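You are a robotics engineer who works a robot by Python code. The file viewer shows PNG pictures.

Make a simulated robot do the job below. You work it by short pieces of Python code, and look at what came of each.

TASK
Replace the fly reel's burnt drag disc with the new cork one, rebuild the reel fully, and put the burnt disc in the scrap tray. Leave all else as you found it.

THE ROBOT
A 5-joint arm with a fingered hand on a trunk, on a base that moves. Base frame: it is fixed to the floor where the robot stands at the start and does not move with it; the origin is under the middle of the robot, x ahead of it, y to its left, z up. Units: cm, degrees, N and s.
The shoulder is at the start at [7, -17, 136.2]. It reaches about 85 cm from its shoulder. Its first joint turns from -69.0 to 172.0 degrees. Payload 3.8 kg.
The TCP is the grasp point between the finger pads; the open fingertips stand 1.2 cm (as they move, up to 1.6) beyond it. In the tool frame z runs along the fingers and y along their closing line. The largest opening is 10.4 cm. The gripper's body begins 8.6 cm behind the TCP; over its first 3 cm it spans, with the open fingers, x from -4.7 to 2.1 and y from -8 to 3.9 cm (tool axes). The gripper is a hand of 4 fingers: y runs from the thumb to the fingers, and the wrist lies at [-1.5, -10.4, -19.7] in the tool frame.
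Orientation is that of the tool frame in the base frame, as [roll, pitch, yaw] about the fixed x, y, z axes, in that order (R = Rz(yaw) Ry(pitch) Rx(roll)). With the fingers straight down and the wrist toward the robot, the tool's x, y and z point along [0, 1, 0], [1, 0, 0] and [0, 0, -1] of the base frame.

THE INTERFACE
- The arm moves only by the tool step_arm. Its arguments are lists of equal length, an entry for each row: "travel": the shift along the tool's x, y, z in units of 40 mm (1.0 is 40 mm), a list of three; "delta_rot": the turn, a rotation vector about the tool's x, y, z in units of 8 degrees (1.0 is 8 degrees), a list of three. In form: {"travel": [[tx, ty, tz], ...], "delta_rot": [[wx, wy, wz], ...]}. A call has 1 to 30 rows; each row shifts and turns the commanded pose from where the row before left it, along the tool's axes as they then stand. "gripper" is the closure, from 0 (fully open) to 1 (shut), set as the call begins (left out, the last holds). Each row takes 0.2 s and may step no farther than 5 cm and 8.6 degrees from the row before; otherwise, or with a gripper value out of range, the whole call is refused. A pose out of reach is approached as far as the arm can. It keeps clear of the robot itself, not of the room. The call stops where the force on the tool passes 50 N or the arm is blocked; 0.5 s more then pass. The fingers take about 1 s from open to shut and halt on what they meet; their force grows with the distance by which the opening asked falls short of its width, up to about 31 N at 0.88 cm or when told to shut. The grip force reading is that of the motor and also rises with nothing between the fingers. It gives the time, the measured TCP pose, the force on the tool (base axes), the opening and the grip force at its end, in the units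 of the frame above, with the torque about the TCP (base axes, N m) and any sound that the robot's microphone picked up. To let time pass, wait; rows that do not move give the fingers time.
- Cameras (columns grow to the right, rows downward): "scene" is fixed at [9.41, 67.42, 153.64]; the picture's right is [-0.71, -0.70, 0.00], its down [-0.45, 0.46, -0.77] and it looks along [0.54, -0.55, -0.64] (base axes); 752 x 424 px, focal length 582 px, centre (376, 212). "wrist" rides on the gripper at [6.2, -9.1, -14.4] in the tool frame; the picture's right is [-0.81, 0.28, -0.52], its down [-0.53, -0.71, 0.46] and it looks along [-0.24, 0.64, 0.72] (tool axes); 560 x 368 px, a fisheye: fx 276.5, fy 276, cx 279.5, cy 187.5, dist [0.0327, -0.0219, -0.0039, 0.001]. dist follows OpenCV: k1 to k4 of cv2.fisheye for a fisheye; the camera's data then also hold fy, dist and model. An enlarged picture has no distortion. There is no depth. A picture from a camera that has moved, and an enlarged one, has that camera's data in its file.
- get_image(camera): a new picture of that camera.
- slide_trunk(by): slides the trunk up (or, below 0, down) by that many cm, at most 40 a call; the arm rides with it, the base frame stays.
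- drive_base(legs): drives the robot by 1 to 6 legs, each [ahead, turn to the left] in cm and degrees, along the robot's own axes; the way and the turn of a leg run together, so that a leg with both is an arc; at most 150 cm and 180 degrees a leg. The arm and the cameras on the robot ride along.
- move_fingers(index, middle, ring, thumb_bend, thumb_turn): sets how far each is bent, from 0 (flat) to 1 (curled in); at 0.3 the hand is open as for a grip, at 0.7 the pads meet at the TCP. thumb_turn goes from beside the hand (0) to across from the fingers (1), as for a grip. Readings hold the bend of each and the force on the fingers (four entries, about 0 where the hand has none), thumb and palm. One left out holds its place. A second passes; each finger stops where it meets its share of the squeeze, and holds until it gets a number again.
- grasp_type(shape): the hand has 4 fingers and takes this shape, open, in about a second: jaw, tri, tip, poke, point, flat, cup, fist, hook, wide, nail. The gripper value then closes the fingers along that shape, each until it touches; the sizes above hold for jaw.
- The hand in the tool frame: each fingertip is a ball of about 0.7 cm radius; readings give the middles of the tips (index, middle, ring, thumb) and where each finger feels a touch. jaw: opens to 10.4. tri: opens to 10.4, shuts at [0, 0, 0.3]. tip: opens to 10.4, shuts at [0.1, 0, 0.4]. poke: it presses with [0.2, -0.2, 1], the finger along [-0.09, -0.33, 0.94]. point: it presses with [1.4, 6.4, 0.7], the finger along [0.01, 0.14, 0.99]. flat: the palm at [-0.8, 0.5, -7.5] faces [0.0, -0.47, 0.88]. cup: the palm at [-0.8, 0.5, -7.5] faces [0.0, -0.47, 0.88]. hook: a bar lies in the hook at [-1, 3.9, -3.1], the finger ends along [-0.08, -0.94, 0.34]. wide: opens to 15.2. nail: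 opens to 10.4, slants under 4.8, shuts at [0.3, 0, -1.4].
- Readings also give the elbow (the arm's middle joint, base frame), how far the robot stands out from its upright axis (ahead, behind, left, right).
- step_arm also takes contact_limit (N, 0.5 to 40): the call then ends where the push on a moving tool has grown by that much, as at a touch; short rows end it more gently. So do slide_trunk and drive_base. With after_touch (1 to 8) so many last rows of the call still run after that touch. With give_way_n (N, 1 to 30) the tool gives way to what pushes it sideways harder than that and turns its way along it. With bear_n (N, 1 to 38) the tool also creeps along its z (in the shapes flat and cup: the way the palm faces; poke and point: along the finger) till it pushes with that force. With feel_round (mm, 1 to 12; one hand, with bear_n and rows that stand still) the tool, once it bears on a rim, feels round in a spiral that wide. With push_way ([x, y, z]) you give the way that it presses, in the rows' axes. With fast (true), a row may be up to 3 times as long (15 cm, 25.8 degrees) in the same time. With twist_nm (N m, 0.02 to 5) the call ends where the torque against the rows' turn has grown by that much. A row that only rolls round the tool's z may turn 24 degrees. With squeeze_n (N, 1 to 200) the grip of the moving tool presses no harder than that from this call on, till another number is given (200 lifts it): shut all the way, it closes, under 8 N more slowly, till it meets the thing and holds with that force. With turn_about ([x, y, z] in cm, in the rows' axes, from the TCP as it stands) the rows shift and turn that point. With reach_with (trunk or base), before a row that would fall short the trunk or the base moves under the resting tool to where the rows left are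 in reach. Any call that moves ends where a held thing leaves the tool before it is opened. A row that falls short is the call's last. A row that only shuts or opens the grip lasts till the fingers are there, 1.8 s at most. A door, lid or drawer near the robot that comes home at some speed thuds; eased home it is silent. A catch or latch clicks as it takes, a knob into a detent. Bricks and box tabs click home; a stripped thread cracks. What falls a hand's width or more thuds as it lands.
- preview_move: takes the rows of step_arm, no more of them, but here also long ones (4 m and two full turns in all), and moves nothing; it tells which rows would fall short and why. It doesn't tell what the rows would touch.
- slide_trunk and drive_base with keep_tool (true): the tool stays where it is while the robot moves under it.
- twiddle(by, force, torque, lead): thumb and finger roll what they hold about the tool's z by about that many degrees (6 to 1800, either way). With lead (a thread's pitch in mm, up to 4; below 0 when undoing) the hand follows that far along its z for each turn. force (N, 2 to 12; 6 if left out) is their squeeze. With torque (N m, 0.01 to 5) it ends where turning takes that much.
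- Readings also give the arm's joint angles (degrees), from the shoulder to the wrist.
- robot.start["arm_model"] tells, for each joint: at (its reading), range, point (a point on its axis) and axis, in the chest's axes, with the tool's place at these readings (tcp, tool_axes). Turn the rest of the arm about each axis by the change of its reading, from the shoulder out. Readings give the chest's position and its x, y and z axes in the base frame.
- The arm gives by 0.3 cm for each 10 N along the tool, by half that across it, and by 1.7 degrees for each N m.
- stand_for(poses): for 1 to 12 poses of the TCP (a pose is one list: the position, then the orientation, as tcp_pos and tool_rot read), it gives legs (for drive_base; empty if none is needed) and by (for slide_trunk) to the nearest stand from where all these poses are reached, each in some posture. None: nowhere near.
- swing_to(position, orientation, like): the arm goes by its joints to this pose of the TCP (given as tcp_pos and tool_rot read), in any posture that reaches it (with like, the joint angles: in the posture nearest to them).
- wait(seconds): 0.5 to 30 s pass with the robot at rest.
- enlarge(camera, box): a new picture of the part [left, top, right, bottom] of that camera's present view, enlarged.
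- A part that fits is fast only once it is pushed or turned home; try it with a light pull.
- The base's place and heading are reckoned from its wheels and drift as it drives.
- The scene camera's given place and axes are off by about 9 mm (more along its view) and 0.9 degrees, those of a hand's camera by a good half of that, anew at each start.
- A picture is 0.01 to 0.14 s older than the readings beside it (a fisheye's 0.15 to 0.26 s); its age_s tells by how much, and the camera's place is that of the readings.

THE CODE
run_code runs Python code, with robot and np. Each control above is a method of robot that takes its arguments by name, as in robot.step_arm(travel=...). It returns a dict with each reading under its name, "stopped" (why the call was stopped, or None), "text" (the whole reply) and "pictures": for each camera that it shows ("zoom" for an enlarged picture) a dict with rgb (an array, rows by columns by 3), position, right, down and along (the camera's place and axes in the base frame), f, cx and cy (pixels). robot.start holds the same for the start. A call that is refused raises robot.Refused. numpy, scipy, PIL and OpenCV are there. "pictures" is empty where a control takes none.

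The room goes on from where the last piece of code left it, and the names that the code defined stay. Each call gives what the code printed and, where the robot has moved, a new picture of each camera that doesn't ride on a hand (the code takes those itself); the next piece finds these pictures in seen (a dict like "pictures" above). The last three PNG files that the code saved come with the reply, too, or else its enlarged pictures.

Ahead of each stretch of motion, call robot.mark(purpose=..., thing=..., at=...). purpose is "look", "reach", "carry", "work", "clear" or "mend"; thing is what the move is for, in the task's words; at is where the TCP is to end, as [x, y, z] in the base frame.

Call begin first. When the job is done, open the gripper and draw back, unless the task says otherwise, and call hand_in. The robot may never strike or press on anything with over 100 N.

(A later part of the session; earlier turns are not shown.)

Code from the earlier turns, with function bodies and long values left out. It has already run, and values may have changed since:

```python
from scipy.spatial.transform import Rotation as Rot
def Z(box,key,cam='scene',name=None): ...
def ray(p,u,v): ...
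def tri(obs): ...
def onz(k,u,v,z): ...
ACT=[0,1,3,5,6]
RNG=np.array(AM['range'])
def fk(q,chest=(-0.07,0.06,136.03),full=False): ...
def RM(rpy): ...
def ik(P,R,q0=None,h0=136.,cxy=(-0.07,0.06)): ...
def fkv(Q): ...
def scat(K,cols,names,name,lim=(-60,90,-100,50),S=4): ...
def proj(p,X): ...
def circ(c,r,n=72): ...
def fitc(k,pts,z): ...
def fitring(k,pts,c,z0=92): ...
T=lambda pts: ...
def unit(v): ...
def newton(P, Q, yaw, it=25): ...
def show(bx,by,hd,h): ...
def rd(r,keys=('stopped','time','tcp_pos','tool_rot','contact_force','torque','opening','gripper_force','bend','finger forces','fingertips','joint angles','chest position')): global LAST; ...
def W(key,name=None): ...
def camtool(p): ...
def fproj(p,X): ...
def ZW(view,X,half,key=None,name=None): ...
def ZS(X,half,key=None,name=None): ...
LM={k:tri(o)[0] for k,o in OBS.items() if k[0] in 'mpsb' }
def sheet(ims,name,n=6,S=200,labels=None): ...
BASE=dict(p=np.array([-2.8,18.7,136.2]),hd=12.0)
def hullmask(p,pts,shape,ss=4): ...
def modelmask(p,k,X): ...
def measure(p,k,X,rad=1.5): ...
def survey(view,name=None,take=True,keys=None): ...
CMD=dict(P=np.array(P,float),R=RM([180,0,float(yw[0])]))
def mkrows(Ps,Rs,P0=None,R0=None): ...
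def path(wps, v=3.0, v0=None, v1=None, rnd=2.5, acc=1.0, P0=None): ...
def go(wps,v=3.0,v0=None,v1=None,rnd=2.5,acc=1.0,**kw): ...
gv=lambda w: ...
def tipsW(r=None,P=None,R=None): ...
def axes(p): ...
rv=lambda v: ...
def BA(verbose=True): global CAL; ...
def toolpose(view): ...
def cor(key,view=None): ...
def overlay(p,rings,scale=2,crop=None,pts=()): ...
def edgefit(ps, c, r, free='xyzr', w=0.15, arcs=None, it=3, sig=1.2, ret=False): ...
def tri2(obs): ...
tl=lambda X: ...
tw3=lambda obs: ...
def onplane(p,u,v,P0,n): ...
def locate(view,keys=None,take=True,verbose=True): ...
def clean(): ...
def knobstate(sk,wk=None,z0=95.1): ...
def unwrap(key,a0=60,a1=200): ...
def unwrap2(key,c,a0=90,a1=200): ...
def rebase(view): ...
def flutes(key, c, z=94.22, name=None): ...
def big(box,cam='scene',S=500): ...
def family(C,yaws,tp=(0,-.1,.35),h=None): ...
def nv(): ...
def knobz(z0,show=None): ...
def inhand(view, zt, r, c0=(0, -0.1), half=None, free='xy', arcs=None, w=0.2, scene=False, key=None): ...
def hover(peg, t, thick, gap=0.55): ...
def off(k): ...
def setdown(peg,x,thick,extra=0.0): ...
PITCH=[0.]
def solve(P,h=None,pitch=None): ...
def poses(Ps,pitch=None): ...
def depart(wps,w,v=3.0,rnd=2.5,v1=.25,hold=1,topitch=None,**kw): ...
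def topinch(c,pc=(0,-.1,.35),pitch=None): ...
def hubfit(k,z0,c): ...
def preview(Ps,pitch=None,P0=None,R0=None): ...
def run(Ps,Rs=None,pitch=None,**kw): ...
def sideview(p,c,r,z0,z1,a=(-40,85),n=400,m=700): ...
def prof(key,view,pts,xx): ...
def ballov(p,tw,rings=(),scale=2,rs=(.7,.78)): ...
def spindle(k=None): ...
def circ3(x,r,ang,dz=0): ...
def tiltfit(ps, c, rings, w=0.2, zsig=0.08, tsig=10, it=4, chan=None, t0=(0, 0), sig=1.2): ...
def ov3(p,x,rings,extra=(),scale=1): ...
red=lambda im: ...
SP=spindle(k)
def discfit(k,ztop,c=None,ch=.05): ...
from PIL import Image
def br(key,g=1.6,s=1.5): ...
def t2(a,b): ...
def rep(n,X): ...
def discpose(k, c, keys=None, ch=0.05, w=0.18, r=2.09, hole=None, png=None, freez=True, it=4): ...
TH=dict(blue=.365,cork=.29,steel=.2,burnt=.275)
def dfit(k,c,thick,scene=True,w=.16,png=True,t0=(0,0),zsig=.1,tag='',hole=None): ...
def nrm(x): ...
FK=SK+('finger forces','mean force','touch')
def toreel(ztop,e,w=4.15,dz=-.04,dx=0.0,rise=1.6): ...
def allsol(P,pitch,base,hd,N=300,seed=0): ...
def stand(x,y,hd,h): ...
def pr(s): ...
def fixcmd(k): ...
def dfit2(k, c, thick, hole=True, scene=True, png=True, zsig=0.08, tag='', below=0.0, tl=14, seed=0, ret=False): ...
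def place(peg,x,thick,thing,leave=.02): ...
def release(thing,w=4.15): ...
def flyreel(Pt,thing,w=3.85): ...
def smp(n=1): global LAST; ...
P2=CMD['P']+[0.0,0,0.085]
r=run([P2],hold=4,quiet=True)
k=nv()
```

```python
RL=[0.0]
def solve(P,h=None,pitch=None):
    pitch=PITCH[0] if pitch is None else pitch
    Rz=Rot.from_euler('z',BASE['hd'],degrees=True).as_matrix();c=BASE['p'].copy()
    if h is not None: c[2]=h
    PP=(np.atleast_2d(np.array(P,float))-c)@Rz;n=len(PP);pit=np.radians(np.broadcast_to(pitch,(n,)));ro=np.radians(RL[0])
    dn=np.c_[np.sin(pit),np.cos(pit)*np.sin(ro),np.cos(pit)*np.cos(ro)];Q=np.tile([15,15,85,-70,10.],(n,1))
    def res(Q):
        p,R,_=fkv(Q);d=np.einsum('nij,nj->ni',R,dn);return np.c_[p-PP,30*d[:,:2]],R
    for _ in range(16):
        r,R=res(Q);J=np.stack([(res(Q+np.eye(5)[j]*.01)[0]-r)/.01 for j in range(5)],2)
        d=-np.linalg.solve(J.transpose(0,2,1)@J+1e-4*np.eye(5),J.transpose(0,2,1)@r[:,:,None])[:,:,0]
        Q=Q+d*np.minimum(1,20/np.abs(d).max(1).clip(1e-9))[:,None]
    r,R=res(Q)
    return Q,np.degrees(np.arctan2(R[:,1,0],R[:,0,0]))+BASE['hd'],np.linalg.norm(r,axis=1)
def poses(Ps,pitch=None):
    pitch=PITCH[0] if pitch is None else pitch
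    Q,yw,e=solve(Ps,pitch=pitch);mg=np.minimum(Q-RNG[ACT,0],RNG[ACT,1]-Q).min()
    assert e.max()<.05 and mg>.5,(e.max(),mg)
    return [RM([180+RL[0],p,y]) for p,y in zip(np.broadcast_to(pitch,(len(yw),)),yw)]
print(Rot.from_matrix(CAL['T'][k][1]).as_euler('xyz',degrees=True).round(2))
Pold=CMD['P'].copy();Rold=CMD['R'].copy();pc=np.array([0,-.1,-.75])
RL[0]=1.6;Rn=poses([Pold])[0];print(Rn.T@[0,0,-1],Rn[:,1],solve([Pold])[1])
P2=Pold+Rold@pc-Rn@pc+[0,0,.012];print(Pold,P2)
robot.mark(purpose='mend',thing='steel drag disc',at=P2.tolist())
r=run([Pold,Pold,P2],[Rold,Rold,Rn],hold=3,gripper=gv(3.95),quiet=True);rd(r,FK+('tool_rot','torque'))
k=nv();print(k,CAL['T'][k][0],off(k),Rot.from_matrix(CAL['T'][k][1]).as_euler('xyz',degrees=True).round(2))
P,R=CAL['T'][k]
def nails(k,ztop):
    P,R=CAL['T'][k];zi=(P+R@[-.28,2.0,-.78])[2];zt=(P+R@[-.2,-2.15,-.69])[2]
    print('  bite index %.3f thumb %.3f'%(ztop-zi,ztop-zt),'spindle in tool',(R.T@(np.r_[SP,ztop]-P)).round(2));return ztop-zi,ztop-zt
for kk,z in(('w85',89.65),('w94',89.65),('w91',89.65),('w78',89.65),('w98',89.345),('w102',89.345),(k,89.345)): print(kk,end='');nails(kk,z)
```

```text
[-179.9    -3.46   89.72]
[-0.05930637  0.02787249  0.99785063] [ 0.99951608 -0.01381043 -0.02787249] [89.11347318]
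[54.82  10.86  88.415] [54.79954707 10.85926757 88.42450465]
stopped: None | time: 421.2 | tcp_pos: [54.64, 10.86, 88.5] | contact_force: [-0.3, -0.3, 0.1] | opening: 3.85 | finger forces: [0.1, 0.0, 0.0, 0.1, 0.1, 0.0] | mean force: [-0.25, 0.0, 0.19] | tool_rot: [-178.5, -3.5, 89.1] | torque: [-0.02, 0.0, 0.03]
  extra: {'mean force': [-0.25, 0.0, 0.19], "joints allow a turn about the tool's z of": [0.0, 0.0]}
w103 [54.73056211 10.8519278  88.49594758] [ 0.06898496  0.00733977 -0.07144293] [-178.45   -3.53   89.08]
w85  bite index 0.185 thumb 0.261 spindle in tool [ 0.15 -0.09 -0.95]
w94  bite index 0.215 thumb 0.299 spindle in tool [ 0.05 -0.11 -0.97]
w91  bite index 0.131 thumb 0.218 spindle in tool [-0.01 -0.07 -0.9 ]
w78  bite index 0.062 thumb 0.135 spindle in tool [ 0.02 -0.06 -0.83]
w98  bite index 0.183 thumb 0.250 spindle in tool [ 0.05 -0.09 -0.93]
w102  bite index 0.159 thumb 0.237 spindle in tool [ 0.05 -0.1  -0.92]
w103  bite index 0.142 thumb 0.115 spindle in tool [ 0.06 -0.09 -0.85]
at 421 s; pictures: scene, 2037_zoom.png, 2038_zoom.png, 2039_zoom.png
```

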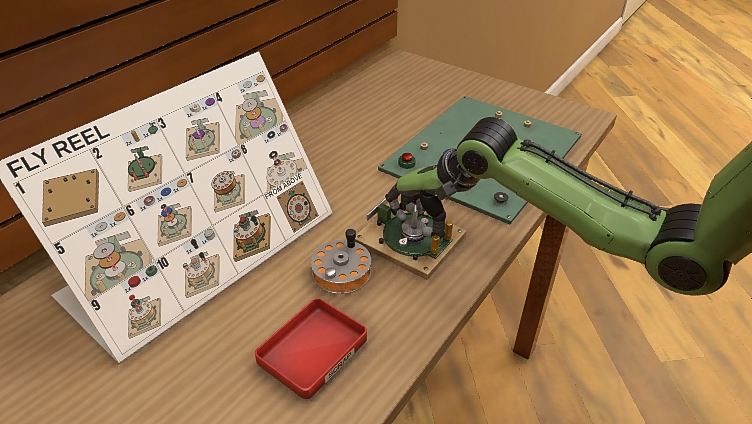

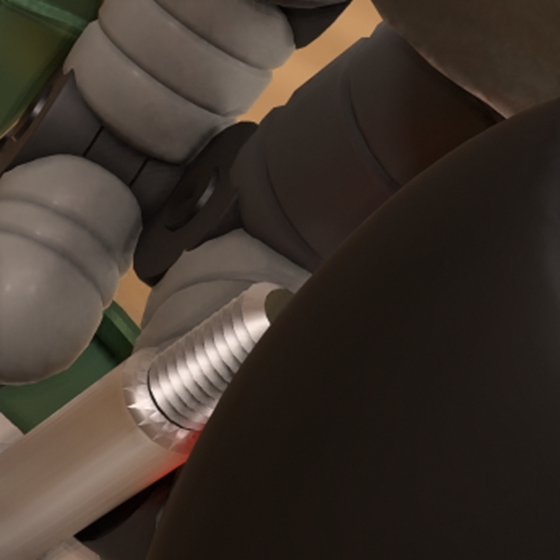

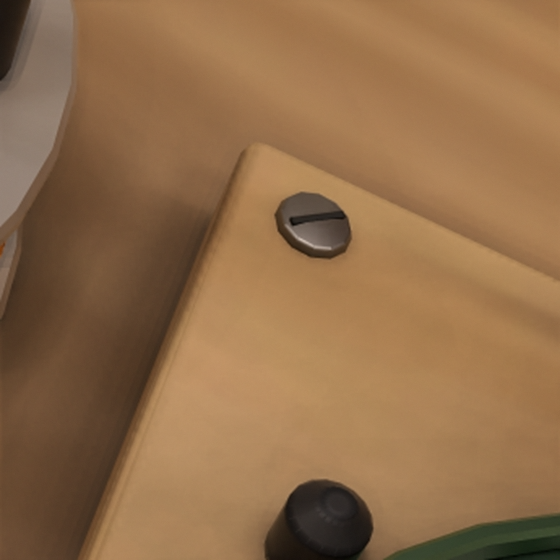

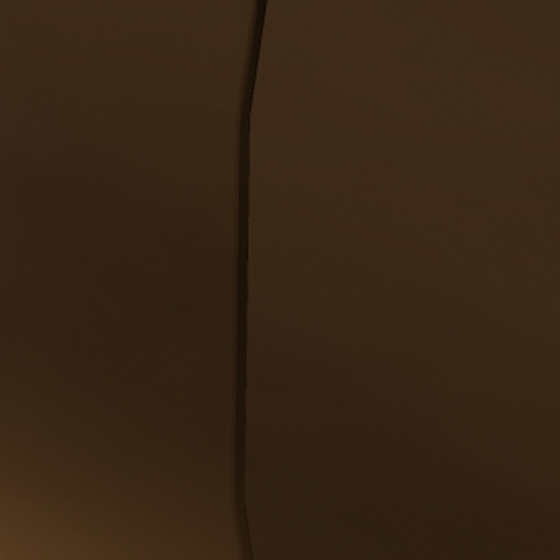

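```python
P2=CMD['P']+[0.02,0,-.065]
r=run([P2],hold=2,quiet=True)
k=nv();print(k,CAL['T'][k][0],off(k));bi,bt=nails(k,89.345)
if .165<bi<.225:
    r=run([P2],hold=4,gripper=gv(3.2),squeeze_n=1,quiet=True);rd(r,FK+('gripper_force','fingertips','torque'))
    k=nv();print(k,CAL['T'][k][0],off(k));nails(k,89.345)
ZW(k,[54.67,10.86,89.3],3.2,'a1','a1.png')
ZS([54.67,10.86,89.3],2.8,'a2','a2.png')
```

```text
w104 [54.73947322 10.84689738 88.39499963] [ 0.08007385  0.01237019 -0.03549498]
  bite index 0.245 thumb 0.214 spindle in tool [ 0.07 -0.1  -0.95]
at 422 s; pictures: scene, a1.png, a2.png
```

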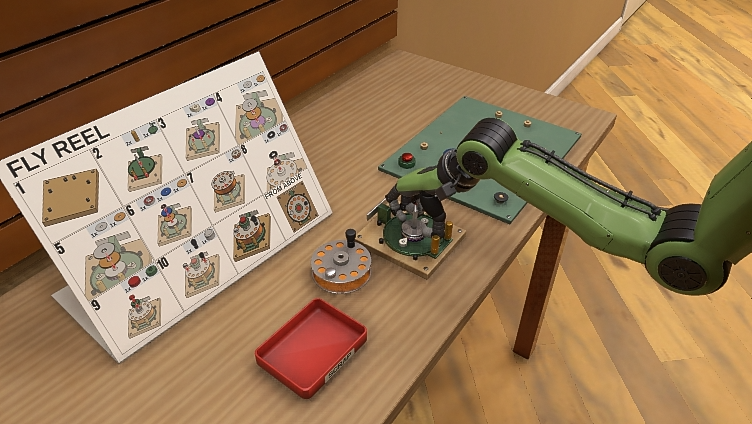

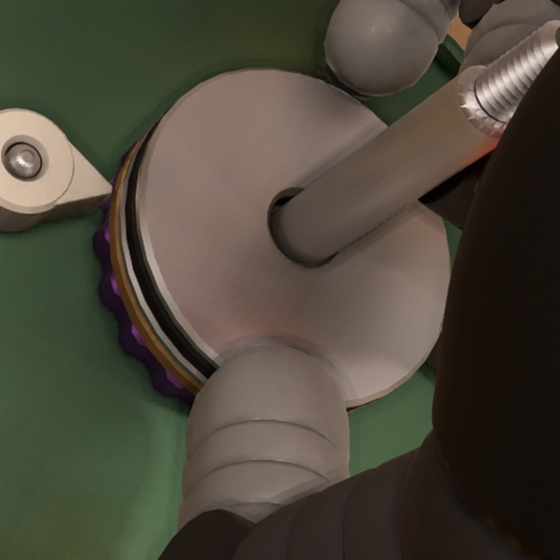

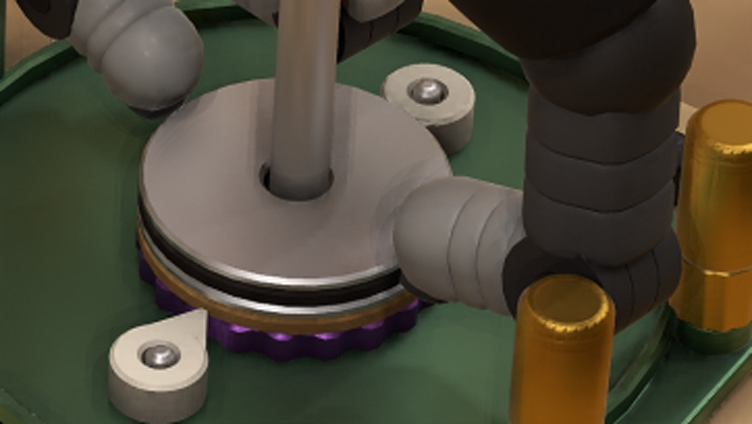

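```python
P2=CMD['P']+[0,0,.04]
r=run([P2],hold=4,gripper=gv(3.2),squeeze_n=1,quiet=True);rd(r,FK+('gripper_force','fingertips','torque'))
k=nv();print(k,CAL['T'][k][0],off(k));nails(k,89.345)
ZW(k,[54.67,10.86,89.3],3.2,'a1','a1.png')
ZS([54.67,10.86,89.3],2.8,'a2','a2.png')
```

```text
stopped: None | time: 423.7 | tcp_pos: [54.84, 10.77, 88.56] | contact_force: [-0.4, -0.1, 0.2] | opening: 3.64 | finger forces: [0.2, 0.0, 0.0, 0.0, 0.1, 0.0] | mean force: [0.07, -0.65, 0.61] | gripper_force: 0.7 | fingertips: [[0.21, 2.52, -1.45], [-0.99, -0.45, -4.92], [-2.55, -0.66, -5.62], [0.19, -2.62, -1.4]] | torque: [0.01, 0.01, -0.03]
  extra: {'mean force': [0.07, -0.65, 0.61], "joints allow a turn about the tool's z of": [0.0, 0.0]}
w105 [54.73735773 10.83881965 88.42767449] [ 0.08218934  0.02044792 -0.02816984]
  bite index 0.213 thumb 0.181 spindle in tool [ 0.08 -0.09 -0.91]
at 424 s; pictures: scene, a1.png, a2.png
```

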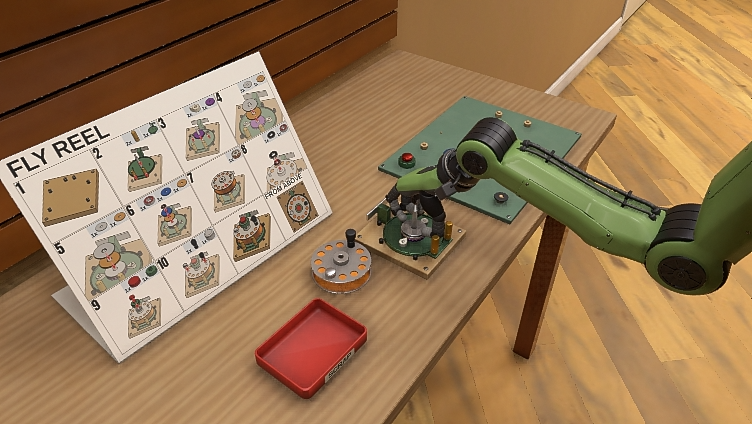

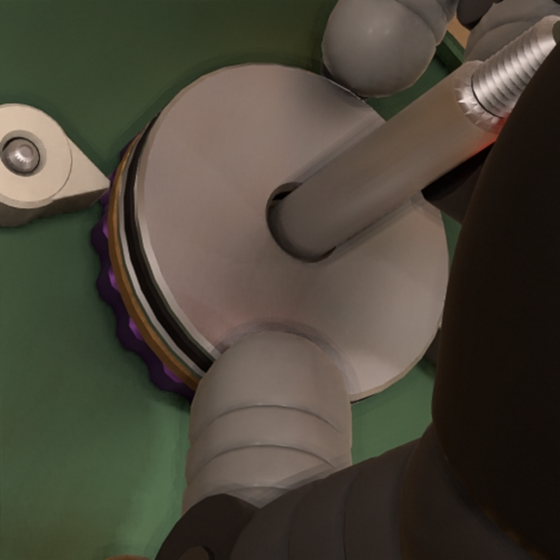

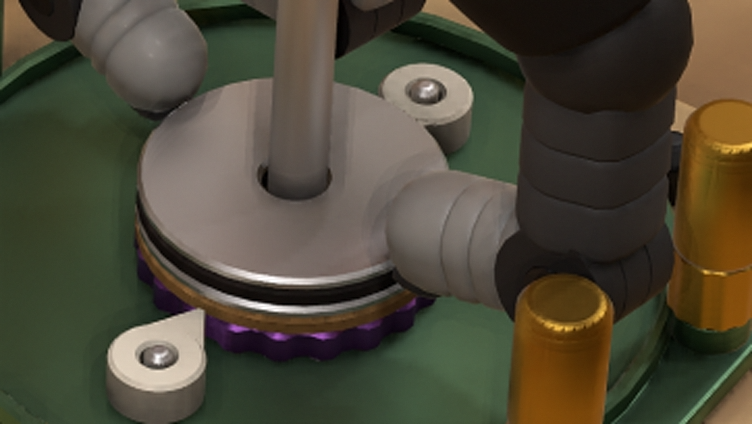

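```python
P0=CMD['P'].copy()
robot.mark(purpose='carry',thing='steel drag disc',at=(P0+[0,0,.5]).tolist())
r=run([P0+[0,0,d] for d in(.02,.04,.06,.07)],hold=2,quiet=True);rd(r,FK+('gripper_force','fingertips','torque'))
k=nv();print(k,CAL['T'][k][0],off(k));nails(k,89.345)
ZW(k,[54.67,10.86,89.3],3.2,'a1','a1.png')
ZS([54.67,10.86,89.3],2.8,'a2','a2.png')
```

```text
stopped: None | time: 425.0 | tcp_pos: [54.74, 10.88, 88.47] | contact_force: [-0.3, -0.2, 0.5] | opening: 3.62 | finger forces: [0.4, 0.1, 0.0, 0.1, 0.1, 0.0] | mean force: [-0.27, -0.74, 0.11] | gripper_force: 1.5 | fingertips: [[0.21, 2.52, -1.45], [-0.99, -0.45, -4.92], [-2.55, -0.66, -5.62], [0.18, -2.65, -1.54]] | torque: [0.02, 0.01, 0.02]
  extra: {'mean force': [-0.27, -0.74, 0.11], "joints allow a turn about the tool's z of": [0.0, 0.0]}
w106 [54.78928068 10.88038619 88.5007802 ] [ 0.03026639 -0.02111862 -0.03127555]
  bite index 0.137 thumb 0.109 spindle in tool [ 0.03 -0.14 -0.84]
at 425 s; pictures: scene, a1.png, a2.png
```

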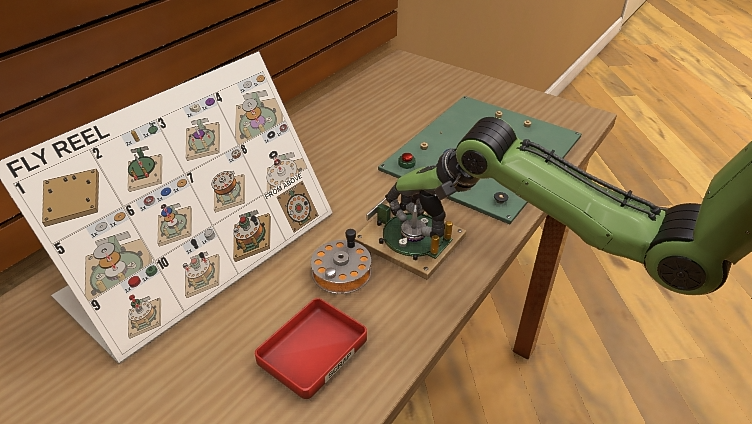

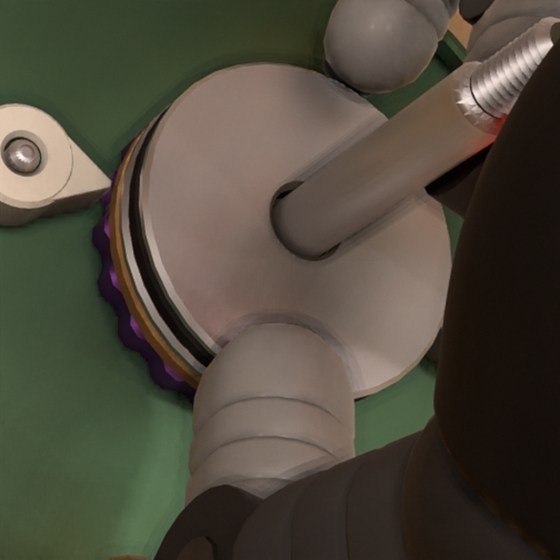

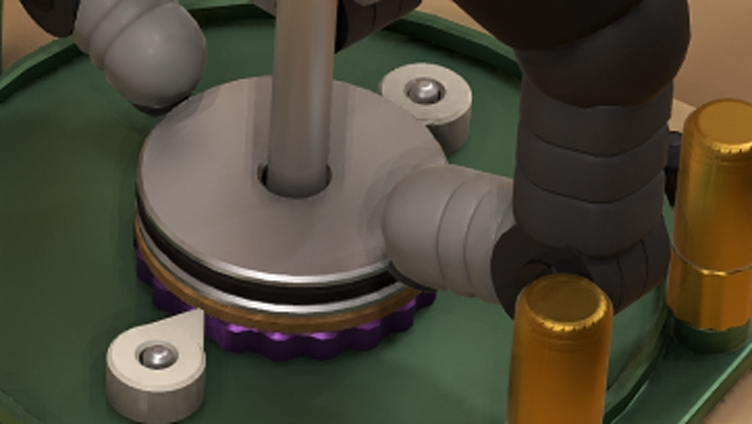

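```python
P0=CMD['P'].copy()
r=run([P0+[0,0,d] for d in(.04,.1,.22,.4)],hold=3,quiet=True);rd(r,FK+('gripper_force','fingertips','torque'))
k=nv();print(k,CAL['T'][k][0],off(k));nails(k,89.345)
ZW(k,[54.67,10.86,89.5],3.2,'a1','a1.png')
ZS([54.67,10.86,89.5],2.8,'a2','a2.png')
```

```text
!! stopped in row 5: the held thing left the tool; the commanded pose is now the measured one []
stopped: stopped in row 5: the held thing left the tool; the commanded pose is now the measured one | time: 426.4 | tcp_pos: [54.75, 10.83, 88.74] | contact_force: [0.1, -1.0, 0.8] | opening: 3.39 | finger forces: [0.0, 0.0, 0.1, 0.0, 0.1, 0.1] | gripper_force: 0.8 | fingertips: [[0.22, 2.42, -1.34], [-0.77, -0.43, -4.82], [-2.42, -0.74, -5.58], [0.22, -2.5, -1.54]] | torque: [-0.02, -0.01, 0.0]
  extra: {"joints allow a turn about the tool's z of": [0.0, 0.0], 'stopped in row 5': 'the held thing left the tool; the commanded pose is now the measured one'}
w107 [54.82818975 10.85438822 88.74677891] [-0.00864267  0.00487936  0.12272574]
  bite index -0.111 thumb -0.136 spindle in tool [ 0.04 -0.18 -0.59]
at 426 s; pictures: scene, a1.png, a2.png
```

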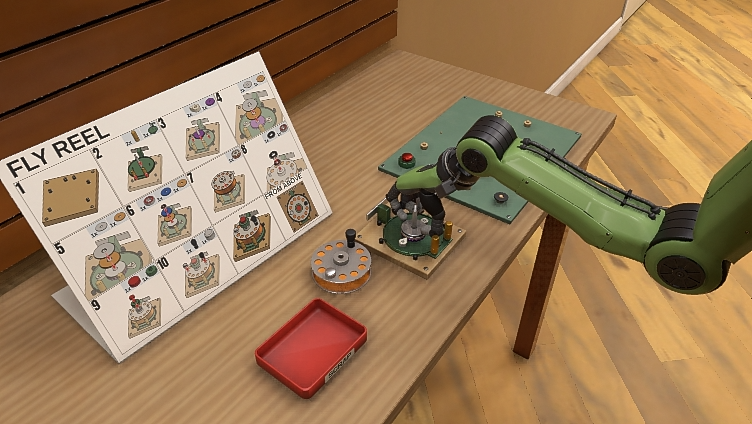

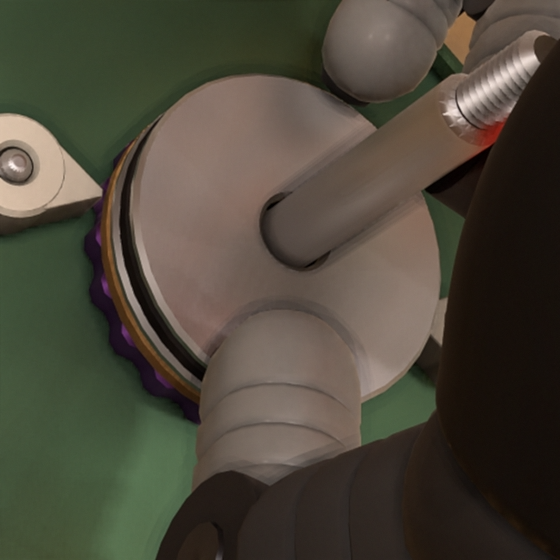

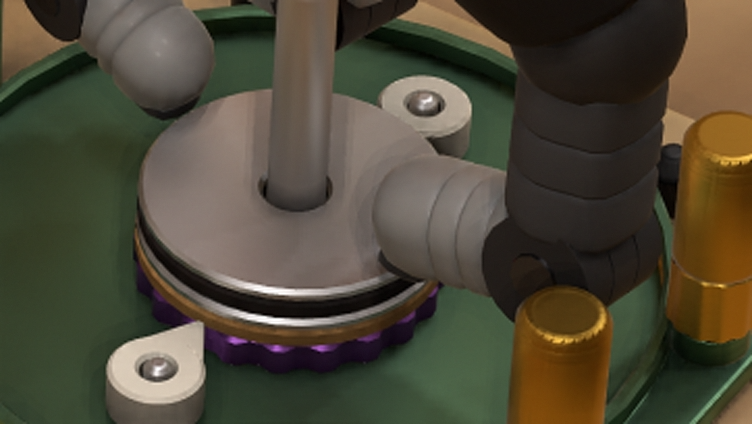

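```python
x,t=dfit2(k,[*SP,89.345],.2,below=.755,hole=False,tl=2,png=False,zsig=.03)
xs=x.copy()
print('spindle',spindle(k))
P,R=CAL['T'][k];fixcmd(k)
Rn=poses([[54.78,10.87,88.43]])[0]
c=np.array([xs[0],xs[1]-.05,89.345]);P2=c-Rn@np.array([.06,-.10,-.905]);print(P2)
robot.mark(purpose='mend',thing='steel drag disc',at=P2.tolist())
Pm=np.r_[P2[:2],CMD['P'][2]]
r=run([Pm,Pm,(Pm+P2)/2,P2],hold=3,gripper=gv(3.9),quiet=True);rd(r,FK+('tool_rot','torque'))
k=nv();print(k,CAL['T'][k][0],off(k),Rot.from_matrix(CAL['T'][k][1]).as_euler('xyz',degrees=True).round(2));nails(k,89.345)
x,t=dfit2(k,[*c],.2,below=.755,hole=False,tl=2,zsig=.05)
```

```text
disc top [54.687 10.932 89.358] tilt [-0.1 -0.3] score [np.float64(0.79), np.float64(0.79), np.float64(0.79), np.float64(0.79)] tool [ 0.11 -0.16 -0.6 ] n_tool [ 0.06 -0.03 -1.  ]
spindle scene [54.726 10.86 ] (89, 0.79)
spindle wrist [54.695 10.886] (41, 0.98)
spindle [54.726 10.86 ]
[54.76138415 10.87519021 88.43559955]
stopped: None | time: 427.9 | tcp_pos: [54.73, 10.96, 88.57] | contact_force: [-0.4, 0.0, 0.1] | opening: 3.85 | finger forces: [0.3, 0.0, 0.1, 0.0, 0.1, 0.0] | mean force: [0.02, -0.21, 0.16] | tool_rot: [-178.4, -3.5, 89.1] | torque: [0.02, 0.01, 0.0]
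  extra: {'mean force': [0.02, -0.21, 0.16], "joints allow a turn about the tool's z of": [0.0, 0.0]}
w108 [54.75333504 10.8849241  88.45035954] [ 0.00804911 -0.00973389 -0.01475999] [-178.34   -3.54   89.13]
  bite index 0.191 thumb 0.157 spindle in tool [ 0.03 -0.11 -0.89]
  disc top [54.703 10.934 89.353] tilt [-0.4  0.1] score [np.float64(0.78), np.float64(0.78), np.float64(0.78), np.float64(0.78)] tool [ 0.1  -0.08 -0.9 ] n_tool [ 0.07 -0.03 -1.  ]
at 428 s; pictures: scene, df.png
```

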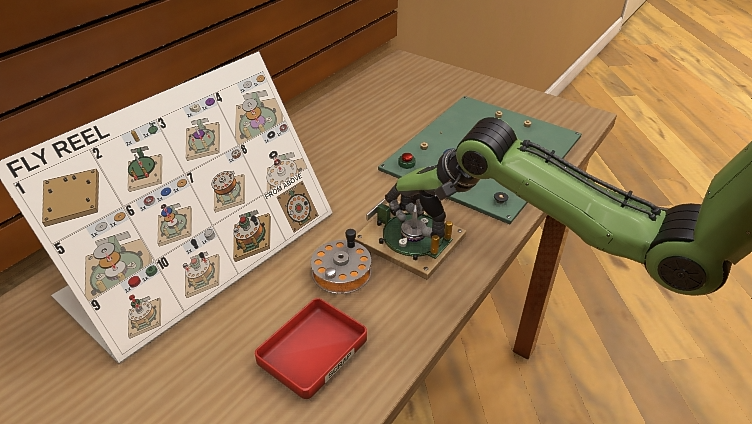

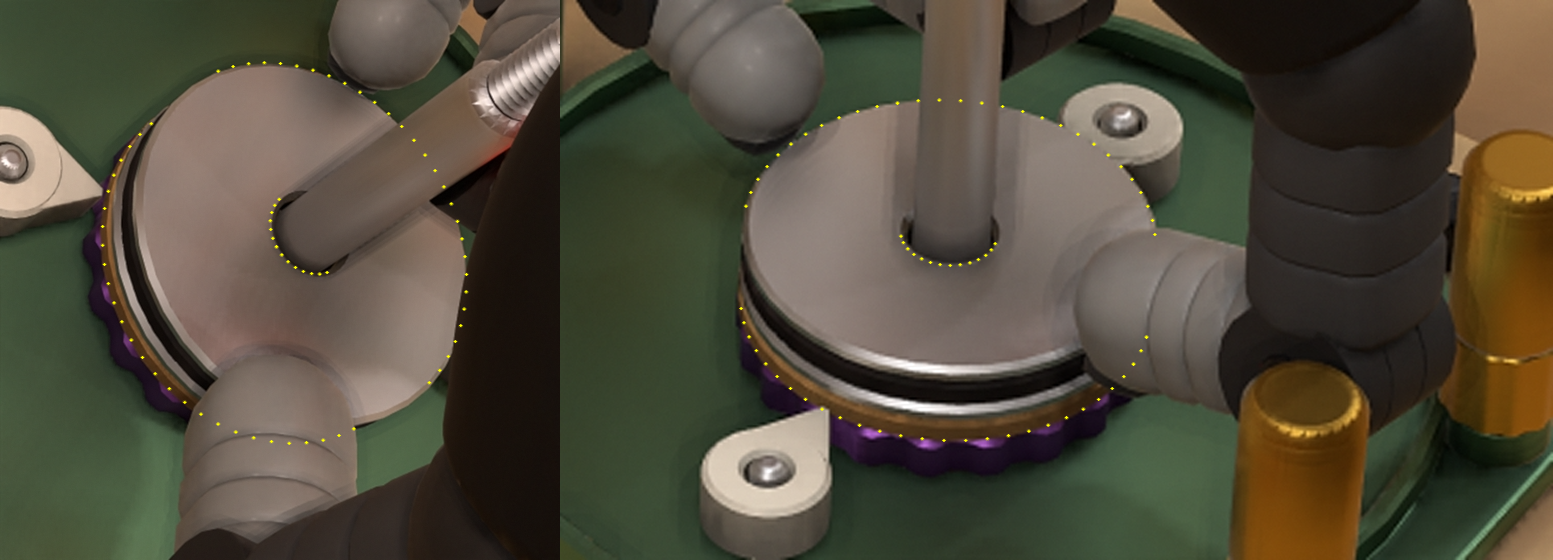

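```python
P2=CMD['P']+[.04,-.02,-.01]
robot.mark(purpose='reach',thing='steel drag disc',at=P2.tolist())
r=run([P2],hold=3,gripper=gv(3.25),squeeze_n=3,quiet=True);rd(r,FK+('gripper_force','fingertips','torque'))
for j in range(3):
    if min(r['finger forces'][0],r['finger forces'][4])>1.2 or r['stopped']: break
    r=smp()
k=nv();print(k,CAL['T'][k][0],off(k));nails(k,89.345)
ZW(k,[54.67,10.86,89.3],3.2,'a1','a1.png')
ZS([54.67,10.86,89.3],2.8,'a2','a2.png')
```

```text
!! stopped in row 2: the held thing left the tool; the commanded pose is now the measured one []
stopped: stopped in row 2: the held thing left the tool; the commanded pose is now the measured one | time: 429.2 | tcp_pos: [54.8, 10.89, 88.41] | contact_force: [1.5, -0.3, 0.4] | opening: 3.29 | finger forces: [1.5, 0.0, 0.0, 0.1, 0.0, 0.1] | touch: [[-0.3, 1.9, -0.78], None, None, None] | gripper_force: 2.4 | fingertips: [[0.24, 2.38, -1.41], [-0.89, -0.45, -5.31], [-2.43, -0.58, -6.02], [0.2, -2.21, -1.58]] | torque: [-0.01, 0.0, 0.03]
  extra: {'touch': [[-0.3, 1.9, -0.78], None, None, None], "joints allow a turn about the tool's z of": [0.0, 0.0], 'stopped in row 2': 'the held thing left the tool; the commanded pose is now the measured one'}
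w109 [54.78778392 10.87209331 88.45381121] [ 0.01360023 -0.0169031  -0.02821166]
  bite index 0.187 thumb 0.155 spindle in tool [ 0.04 -0.14 -0.89]
at 429 s; pictures: scene, a1.png, a2.png
```

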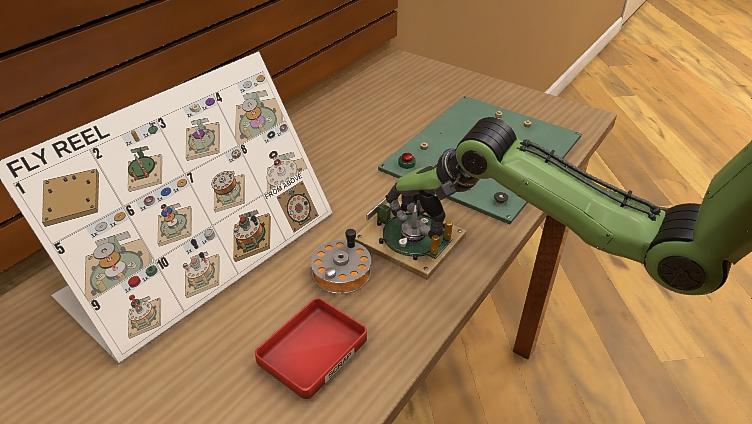

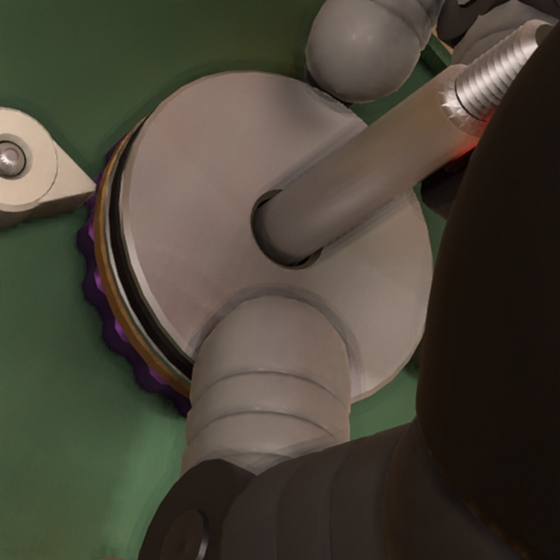

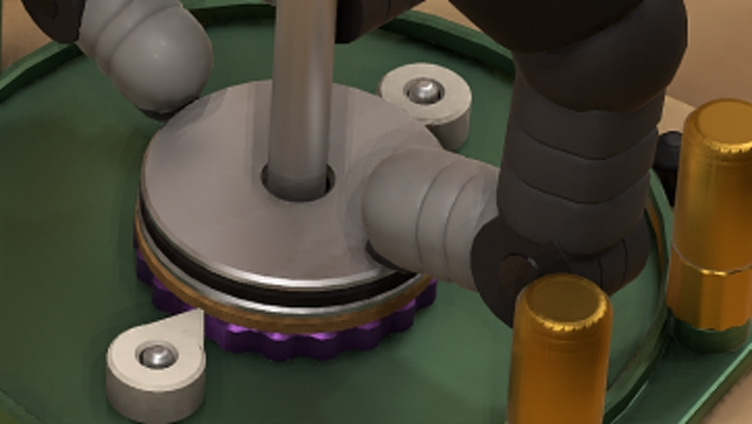

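```python
Rold=CMD['R'].copy();fixcmd(k);Pold=CMD['P'].copy()
RL[0]=0.0;Rn=poses([[54.78,10.87,88.35]])[0]
c=np.array([54.70,10.88,89.345]);P2=c-Rn@np.array([.07,-.12,-1.0]);print(Pold,P2)
robot.mark(purpose='mend',thing='steel drag disc',at=P2.tolist())
r=run([Pold+[0,0,.04],Pold+[0,0,.04],Pold+[0,0,.04],P2],[Rold,Rold,Rold,Rn],hold=3,gripper=gv(3.9),quiet=True);rd(r,FK+('tool_rot','torque'))
k=nv();print(k,CAL['T'][k][0],off(k),Rot.from_matrix(CAL['T'][k][1]).as_euler('xyz',degrees=True).round(2));nails(k,89.345)
x,t=dfit2(k,[*c],.2,below=.755,hole=False,tl=2,zsig=.05)
```

```text
[54.78778392 10.87209331 88.45381121] [54.81996957 10.86908962 88.34260873]
stopped: None | time: 431.0 | tcp_pos: [54.75, 10.83, 88.34] | contact_force: [-0.4, -0.3, -0.8] | opening: 4.03 | finger forces: [0.5, 0.1, 0.2, 0.1, 0.1, 0.0] | mean force: [0.0, -0.64, -0.13] | touch: [[0.43, 5.07, -2.3], None, None, None] | tool_rot: [-179.8, -3.6, 89.6] | torque: [0.02, 0.0, -0.05]
  extra: {'mean force': [0.0, -0.64, -0.13], 'touch': [[0.43, 5.07, -2.3], None, None, None], "joints allow a turn about the tool's z of": [0.0, 0.0]}
w110 [54.79009116 10.83561378 88.3299314 ] [0.02987841 0.03347584 0.01267733] [-179.83   -3.39   89.6 ]
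  bite index 0.259 thumb 0.332 spindle in tool [ 0.08 -0.12 -1.01]
  disc top [54.678 10.928 89.327] tilt [-0.1  1.2] score [np.float64(0.8), np.float64(0.8), np.float64(0.8), np.float64(0.8)] tool [ 0.15 -0.12 -0.99] n_tool [ 0.06  0.02 -1.  ]
at 431 s; pictures: scene, df.png
```

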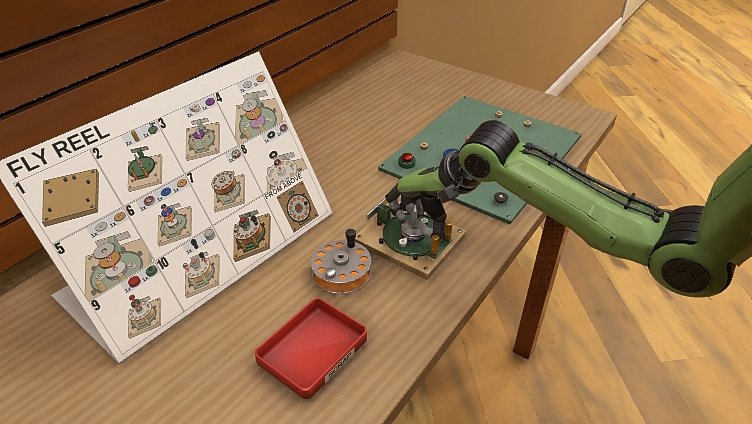

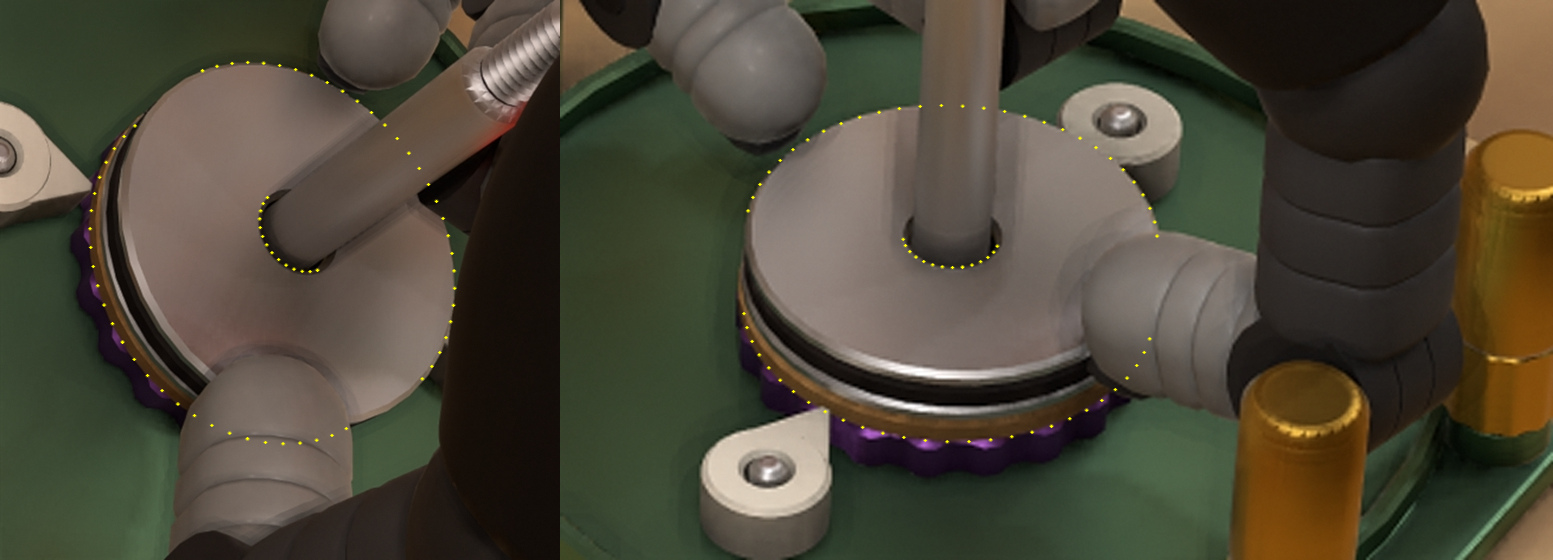

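```python
robot.mark(purpose='reach',thing='steel drag disc',at=P2.tolist())
r=run([P2],hold=4,gripper=gv(3.25),squeeze_n=1.3,quiet=True);rd(r,FK+('gripper_force','fingertips','torque'))
k=nv();print(k,CAL['T'][k][0],off(k));nails(k,89.345)
ZW(k,[54.67,10.86,89.3],3.2,'a1','a1.png')
ZS([54.67,10.86,89.3],2.8,'a2','a2.png')
```

```text
stopped: None | time: 433.0 | tcp_pos: [54.75, 10.85, 88.39] | contact_force: [0.7, -0.3, 0.9] | opening: 3.62 | finger forces: [1.3, 0.0, 0.0, 0.1, 0.9, 0.0] | mean force: [0.09, -0.07, 0.78] | touch: [[0.12, 2.08, -0.88], None, None, [-0.23, -2.08, -0.66]] | gripper_force: 1.2 | fingertips: [[0.18, 2.5, -1.41], [-0.91, -0.35, -4.95], [-2.52, -0.83, -5.71], [0.05, -2.61, -1.49]] | torque: [-0.02, 0.0, -0.03]
  extra: {'mean force': [0.09, -0.07, 0.78], 'touch': [[0.12, 2.08, -0.88], None, None, [-0.23, -2.08, -0.66]], "joints allow a turn about the tool's z of": [0.0, 0.0]}
w111 [54.79337837 10.85936971 88.38995567] [ 0.0265912   0.00971991 -0.04734694]
  bite index 0.198 thumb 0.273 spindle in tool [ 0.05 -0.13 -0.95]
at 433 s; pictures: scene, a1.png, a2.png
```

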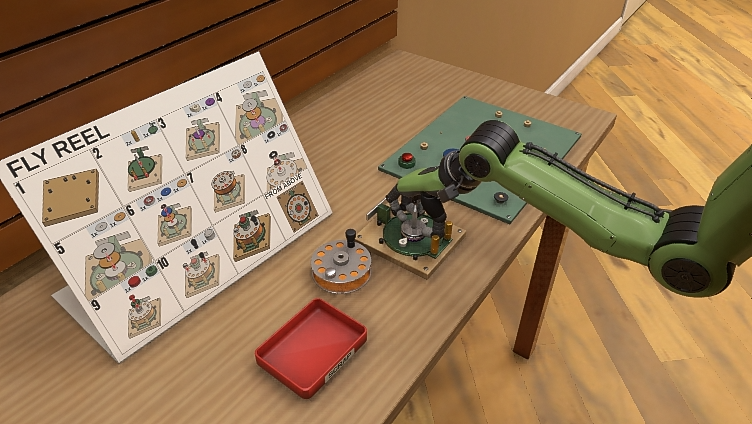

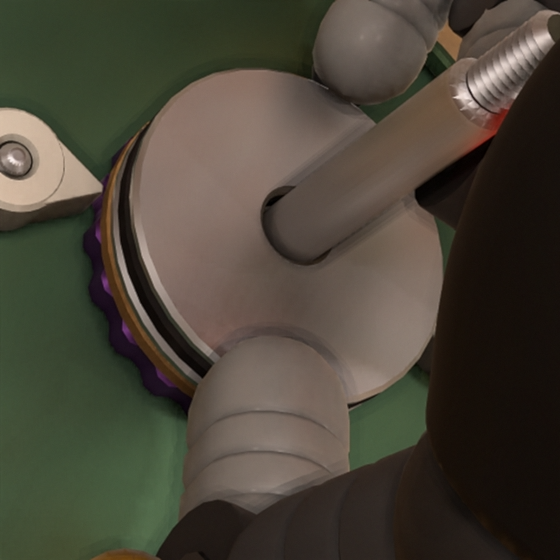

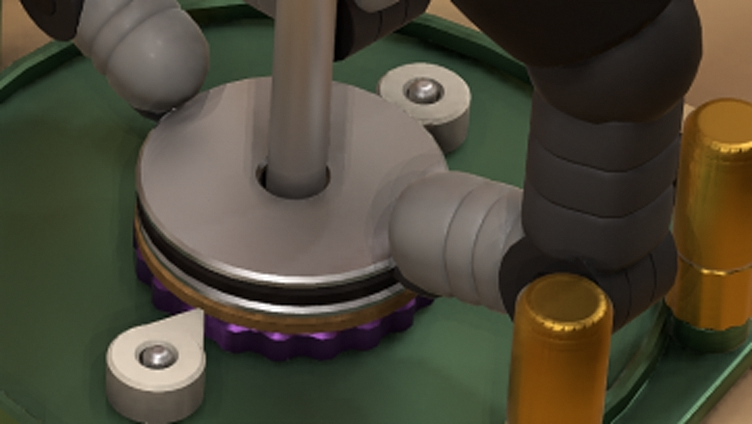

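```python
P0=CMD['P'].copy()
robot.mark(purpose='carry',thing='steel drag disc',at=(P0+[0,0,1.1]).tolist())
r=run([P0+[0,0,d] for d in(.1,.25)],quiet=True);rd(r,FK)
if not r['stopped']:
    r=run([P0+[0,0,d] for d in(.35,.5,.7,.9,1.1)],hold=3,squeeze_n=2.6,quiet=True);rd(r,FK+('gripper_force','fingertips'))
k=nv();print(k,CAL['T'][k][0],off(k))
P,R=CAL['T'][k];x,t=dfit2(k,P+R@np.array([.08,-.12,-.92]),TH['steel'],hole=False)
```

```text
stopped: None | time: 433.7 | tcp_pos: [54.8, 10.8, 88.6] | contact_force: [-0.7, -0.3, 0.0] | opening: 3.55 | finger forces: [1.0, 0.0, 0.0, 0.0, 1.0, 0.0] | touch: [[-0.26, 2.05, -0.85], None, None, [-0.23, -2.0, -0.8]]
  extra: {'touch': [[-0.26, 2.05, -0.85], None, None, [-0.23, -2.0, -0.8]], "joints allow a turn about the tool's z of": [0.0, 0.0]}
stopped: None | time: 435.4 | tcp_pos: [54.92, 10.77, 89.51] | contact_force: [0.5, -0.3, 0.2] | opening: 3.51 | finger forces: [3.1, 0.1, 0.1, 0.0, 3.1, 0.0] | mean force: [-0.21, -0.3, -0.55] | touch: [[-0.31, 2.21, -0.68], None, None, [-0.21, -2.01, -0.65]] | gripper_force: 2.7 | fingertips: [[0.2, 2.54, -1.32], [-0.93, -0.33, -5.25], [-2.46, -0.56, -6.05], [0.05, -2.61, -1.49]]
  extra: {'mean force': [-0.21, -0.3, -0.55], 'touch': [[-0.31, 2.21, -0.68], None, None, [-0.21, -2.01, -0.65]], "joints allow a turn about the tool's z of": [0.0, 0.0]}
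w112 [54.78630698 10.85794648 89.46798567] [ 0.03366259  0.01114314 -0.02537694]
  disc top [54.707 10.976 90.39 ] tilt [-7.   1.9] score [np.float64(0.81), np.float64(0.81), np.float64(0.81), np.float64(0.81)] tool [ 0.17 -0.08 -0.91] n_tool [ 0.18  0.03 -0.98]
at 435 s; pictures: scene, df.png
```

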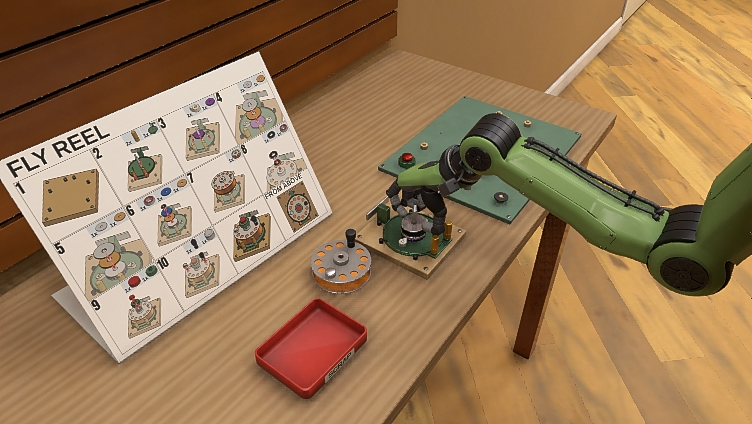

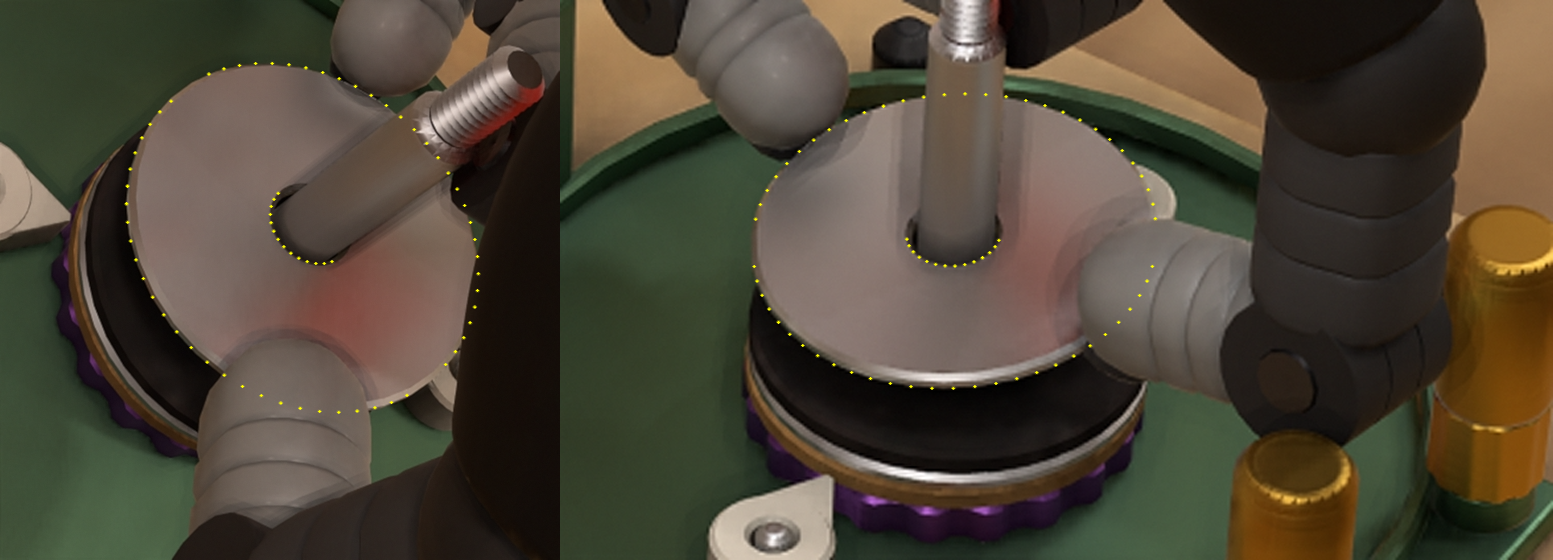

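```python
def liftto(H,thing,dxy=(0,0)):
    P0=CMD['P'].copy();up=P0+[*dxy,0]
    robot.mark(purpose='carry',thing=thing,at=H.tolist())
    zs=np.arange(P0[2]+.3,93.9,.65);Ps=np.array([np.r_[up[:2],z] for z in zs])
    Ps=np.vstack([Ps,path([[*up[:2],96.3],[*H[:2],92.0],H],v=3.0,v0=.9,v1=.25,rnd=[1.4,3.],P0=Ps[-1],acc=.8)])
    r=run(Ps,hold=3,quiet=True);rd(r,FK);return r
t=np.array([.13,-.09,-.88])
H=hover('p2',t,TH['steel'],gap=.8)+[.04,.02,-.04]
r=liftto(H,'steel drag disc')
k=nv();print(k,CAL['T'][k][0],off(k))
P,R=CAL['T'][k];x,t=dfit2(k,P+R@t,TH['steel'],tl=22);print(LM['p2'])
```

```text
stopped: None | time: 439.7 | tcp_pos: [56.91, -6.39, 88.0] | contact_force: [0.3, -0.4, -0.5] | opening: 3.51 | finger forces: [3.1, 0.0, 0.0, 0.0, 3.1, 0.0] | mean force: [-0.19, 0.06, -0.42] | touch: [[-0.36, 2.07, -0.71], None, None, [-0.17, -1.99, -0.68]]
  extra: {'mean force': [-0.19, 0.06, -0.42], 'touch': [[-0.36, 2.07, -0.71], None, None, [-0.17, -1.99, -0.68]], "joints allow a turn about the tool's z of": [0.0, 0.0]}
w113 [56.82079278 -6.37776527 88.03148362] [-0.01152477 -0.06028762 -0.05306255]
  disc top [56.818 -6.252 88.838] tilt [-14.1  10.7] score [np.float64(0.62), np.float64(0.62), np.float64(0.62), np.float64(0.62)] tool [ 0.15 -0.07 -0.8 ] n_tool [ 0.36  0.03 -0.93]
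[56.73197959 -6.34523235 87.90458195]
at 440 s; pictures: scene, df.png
```

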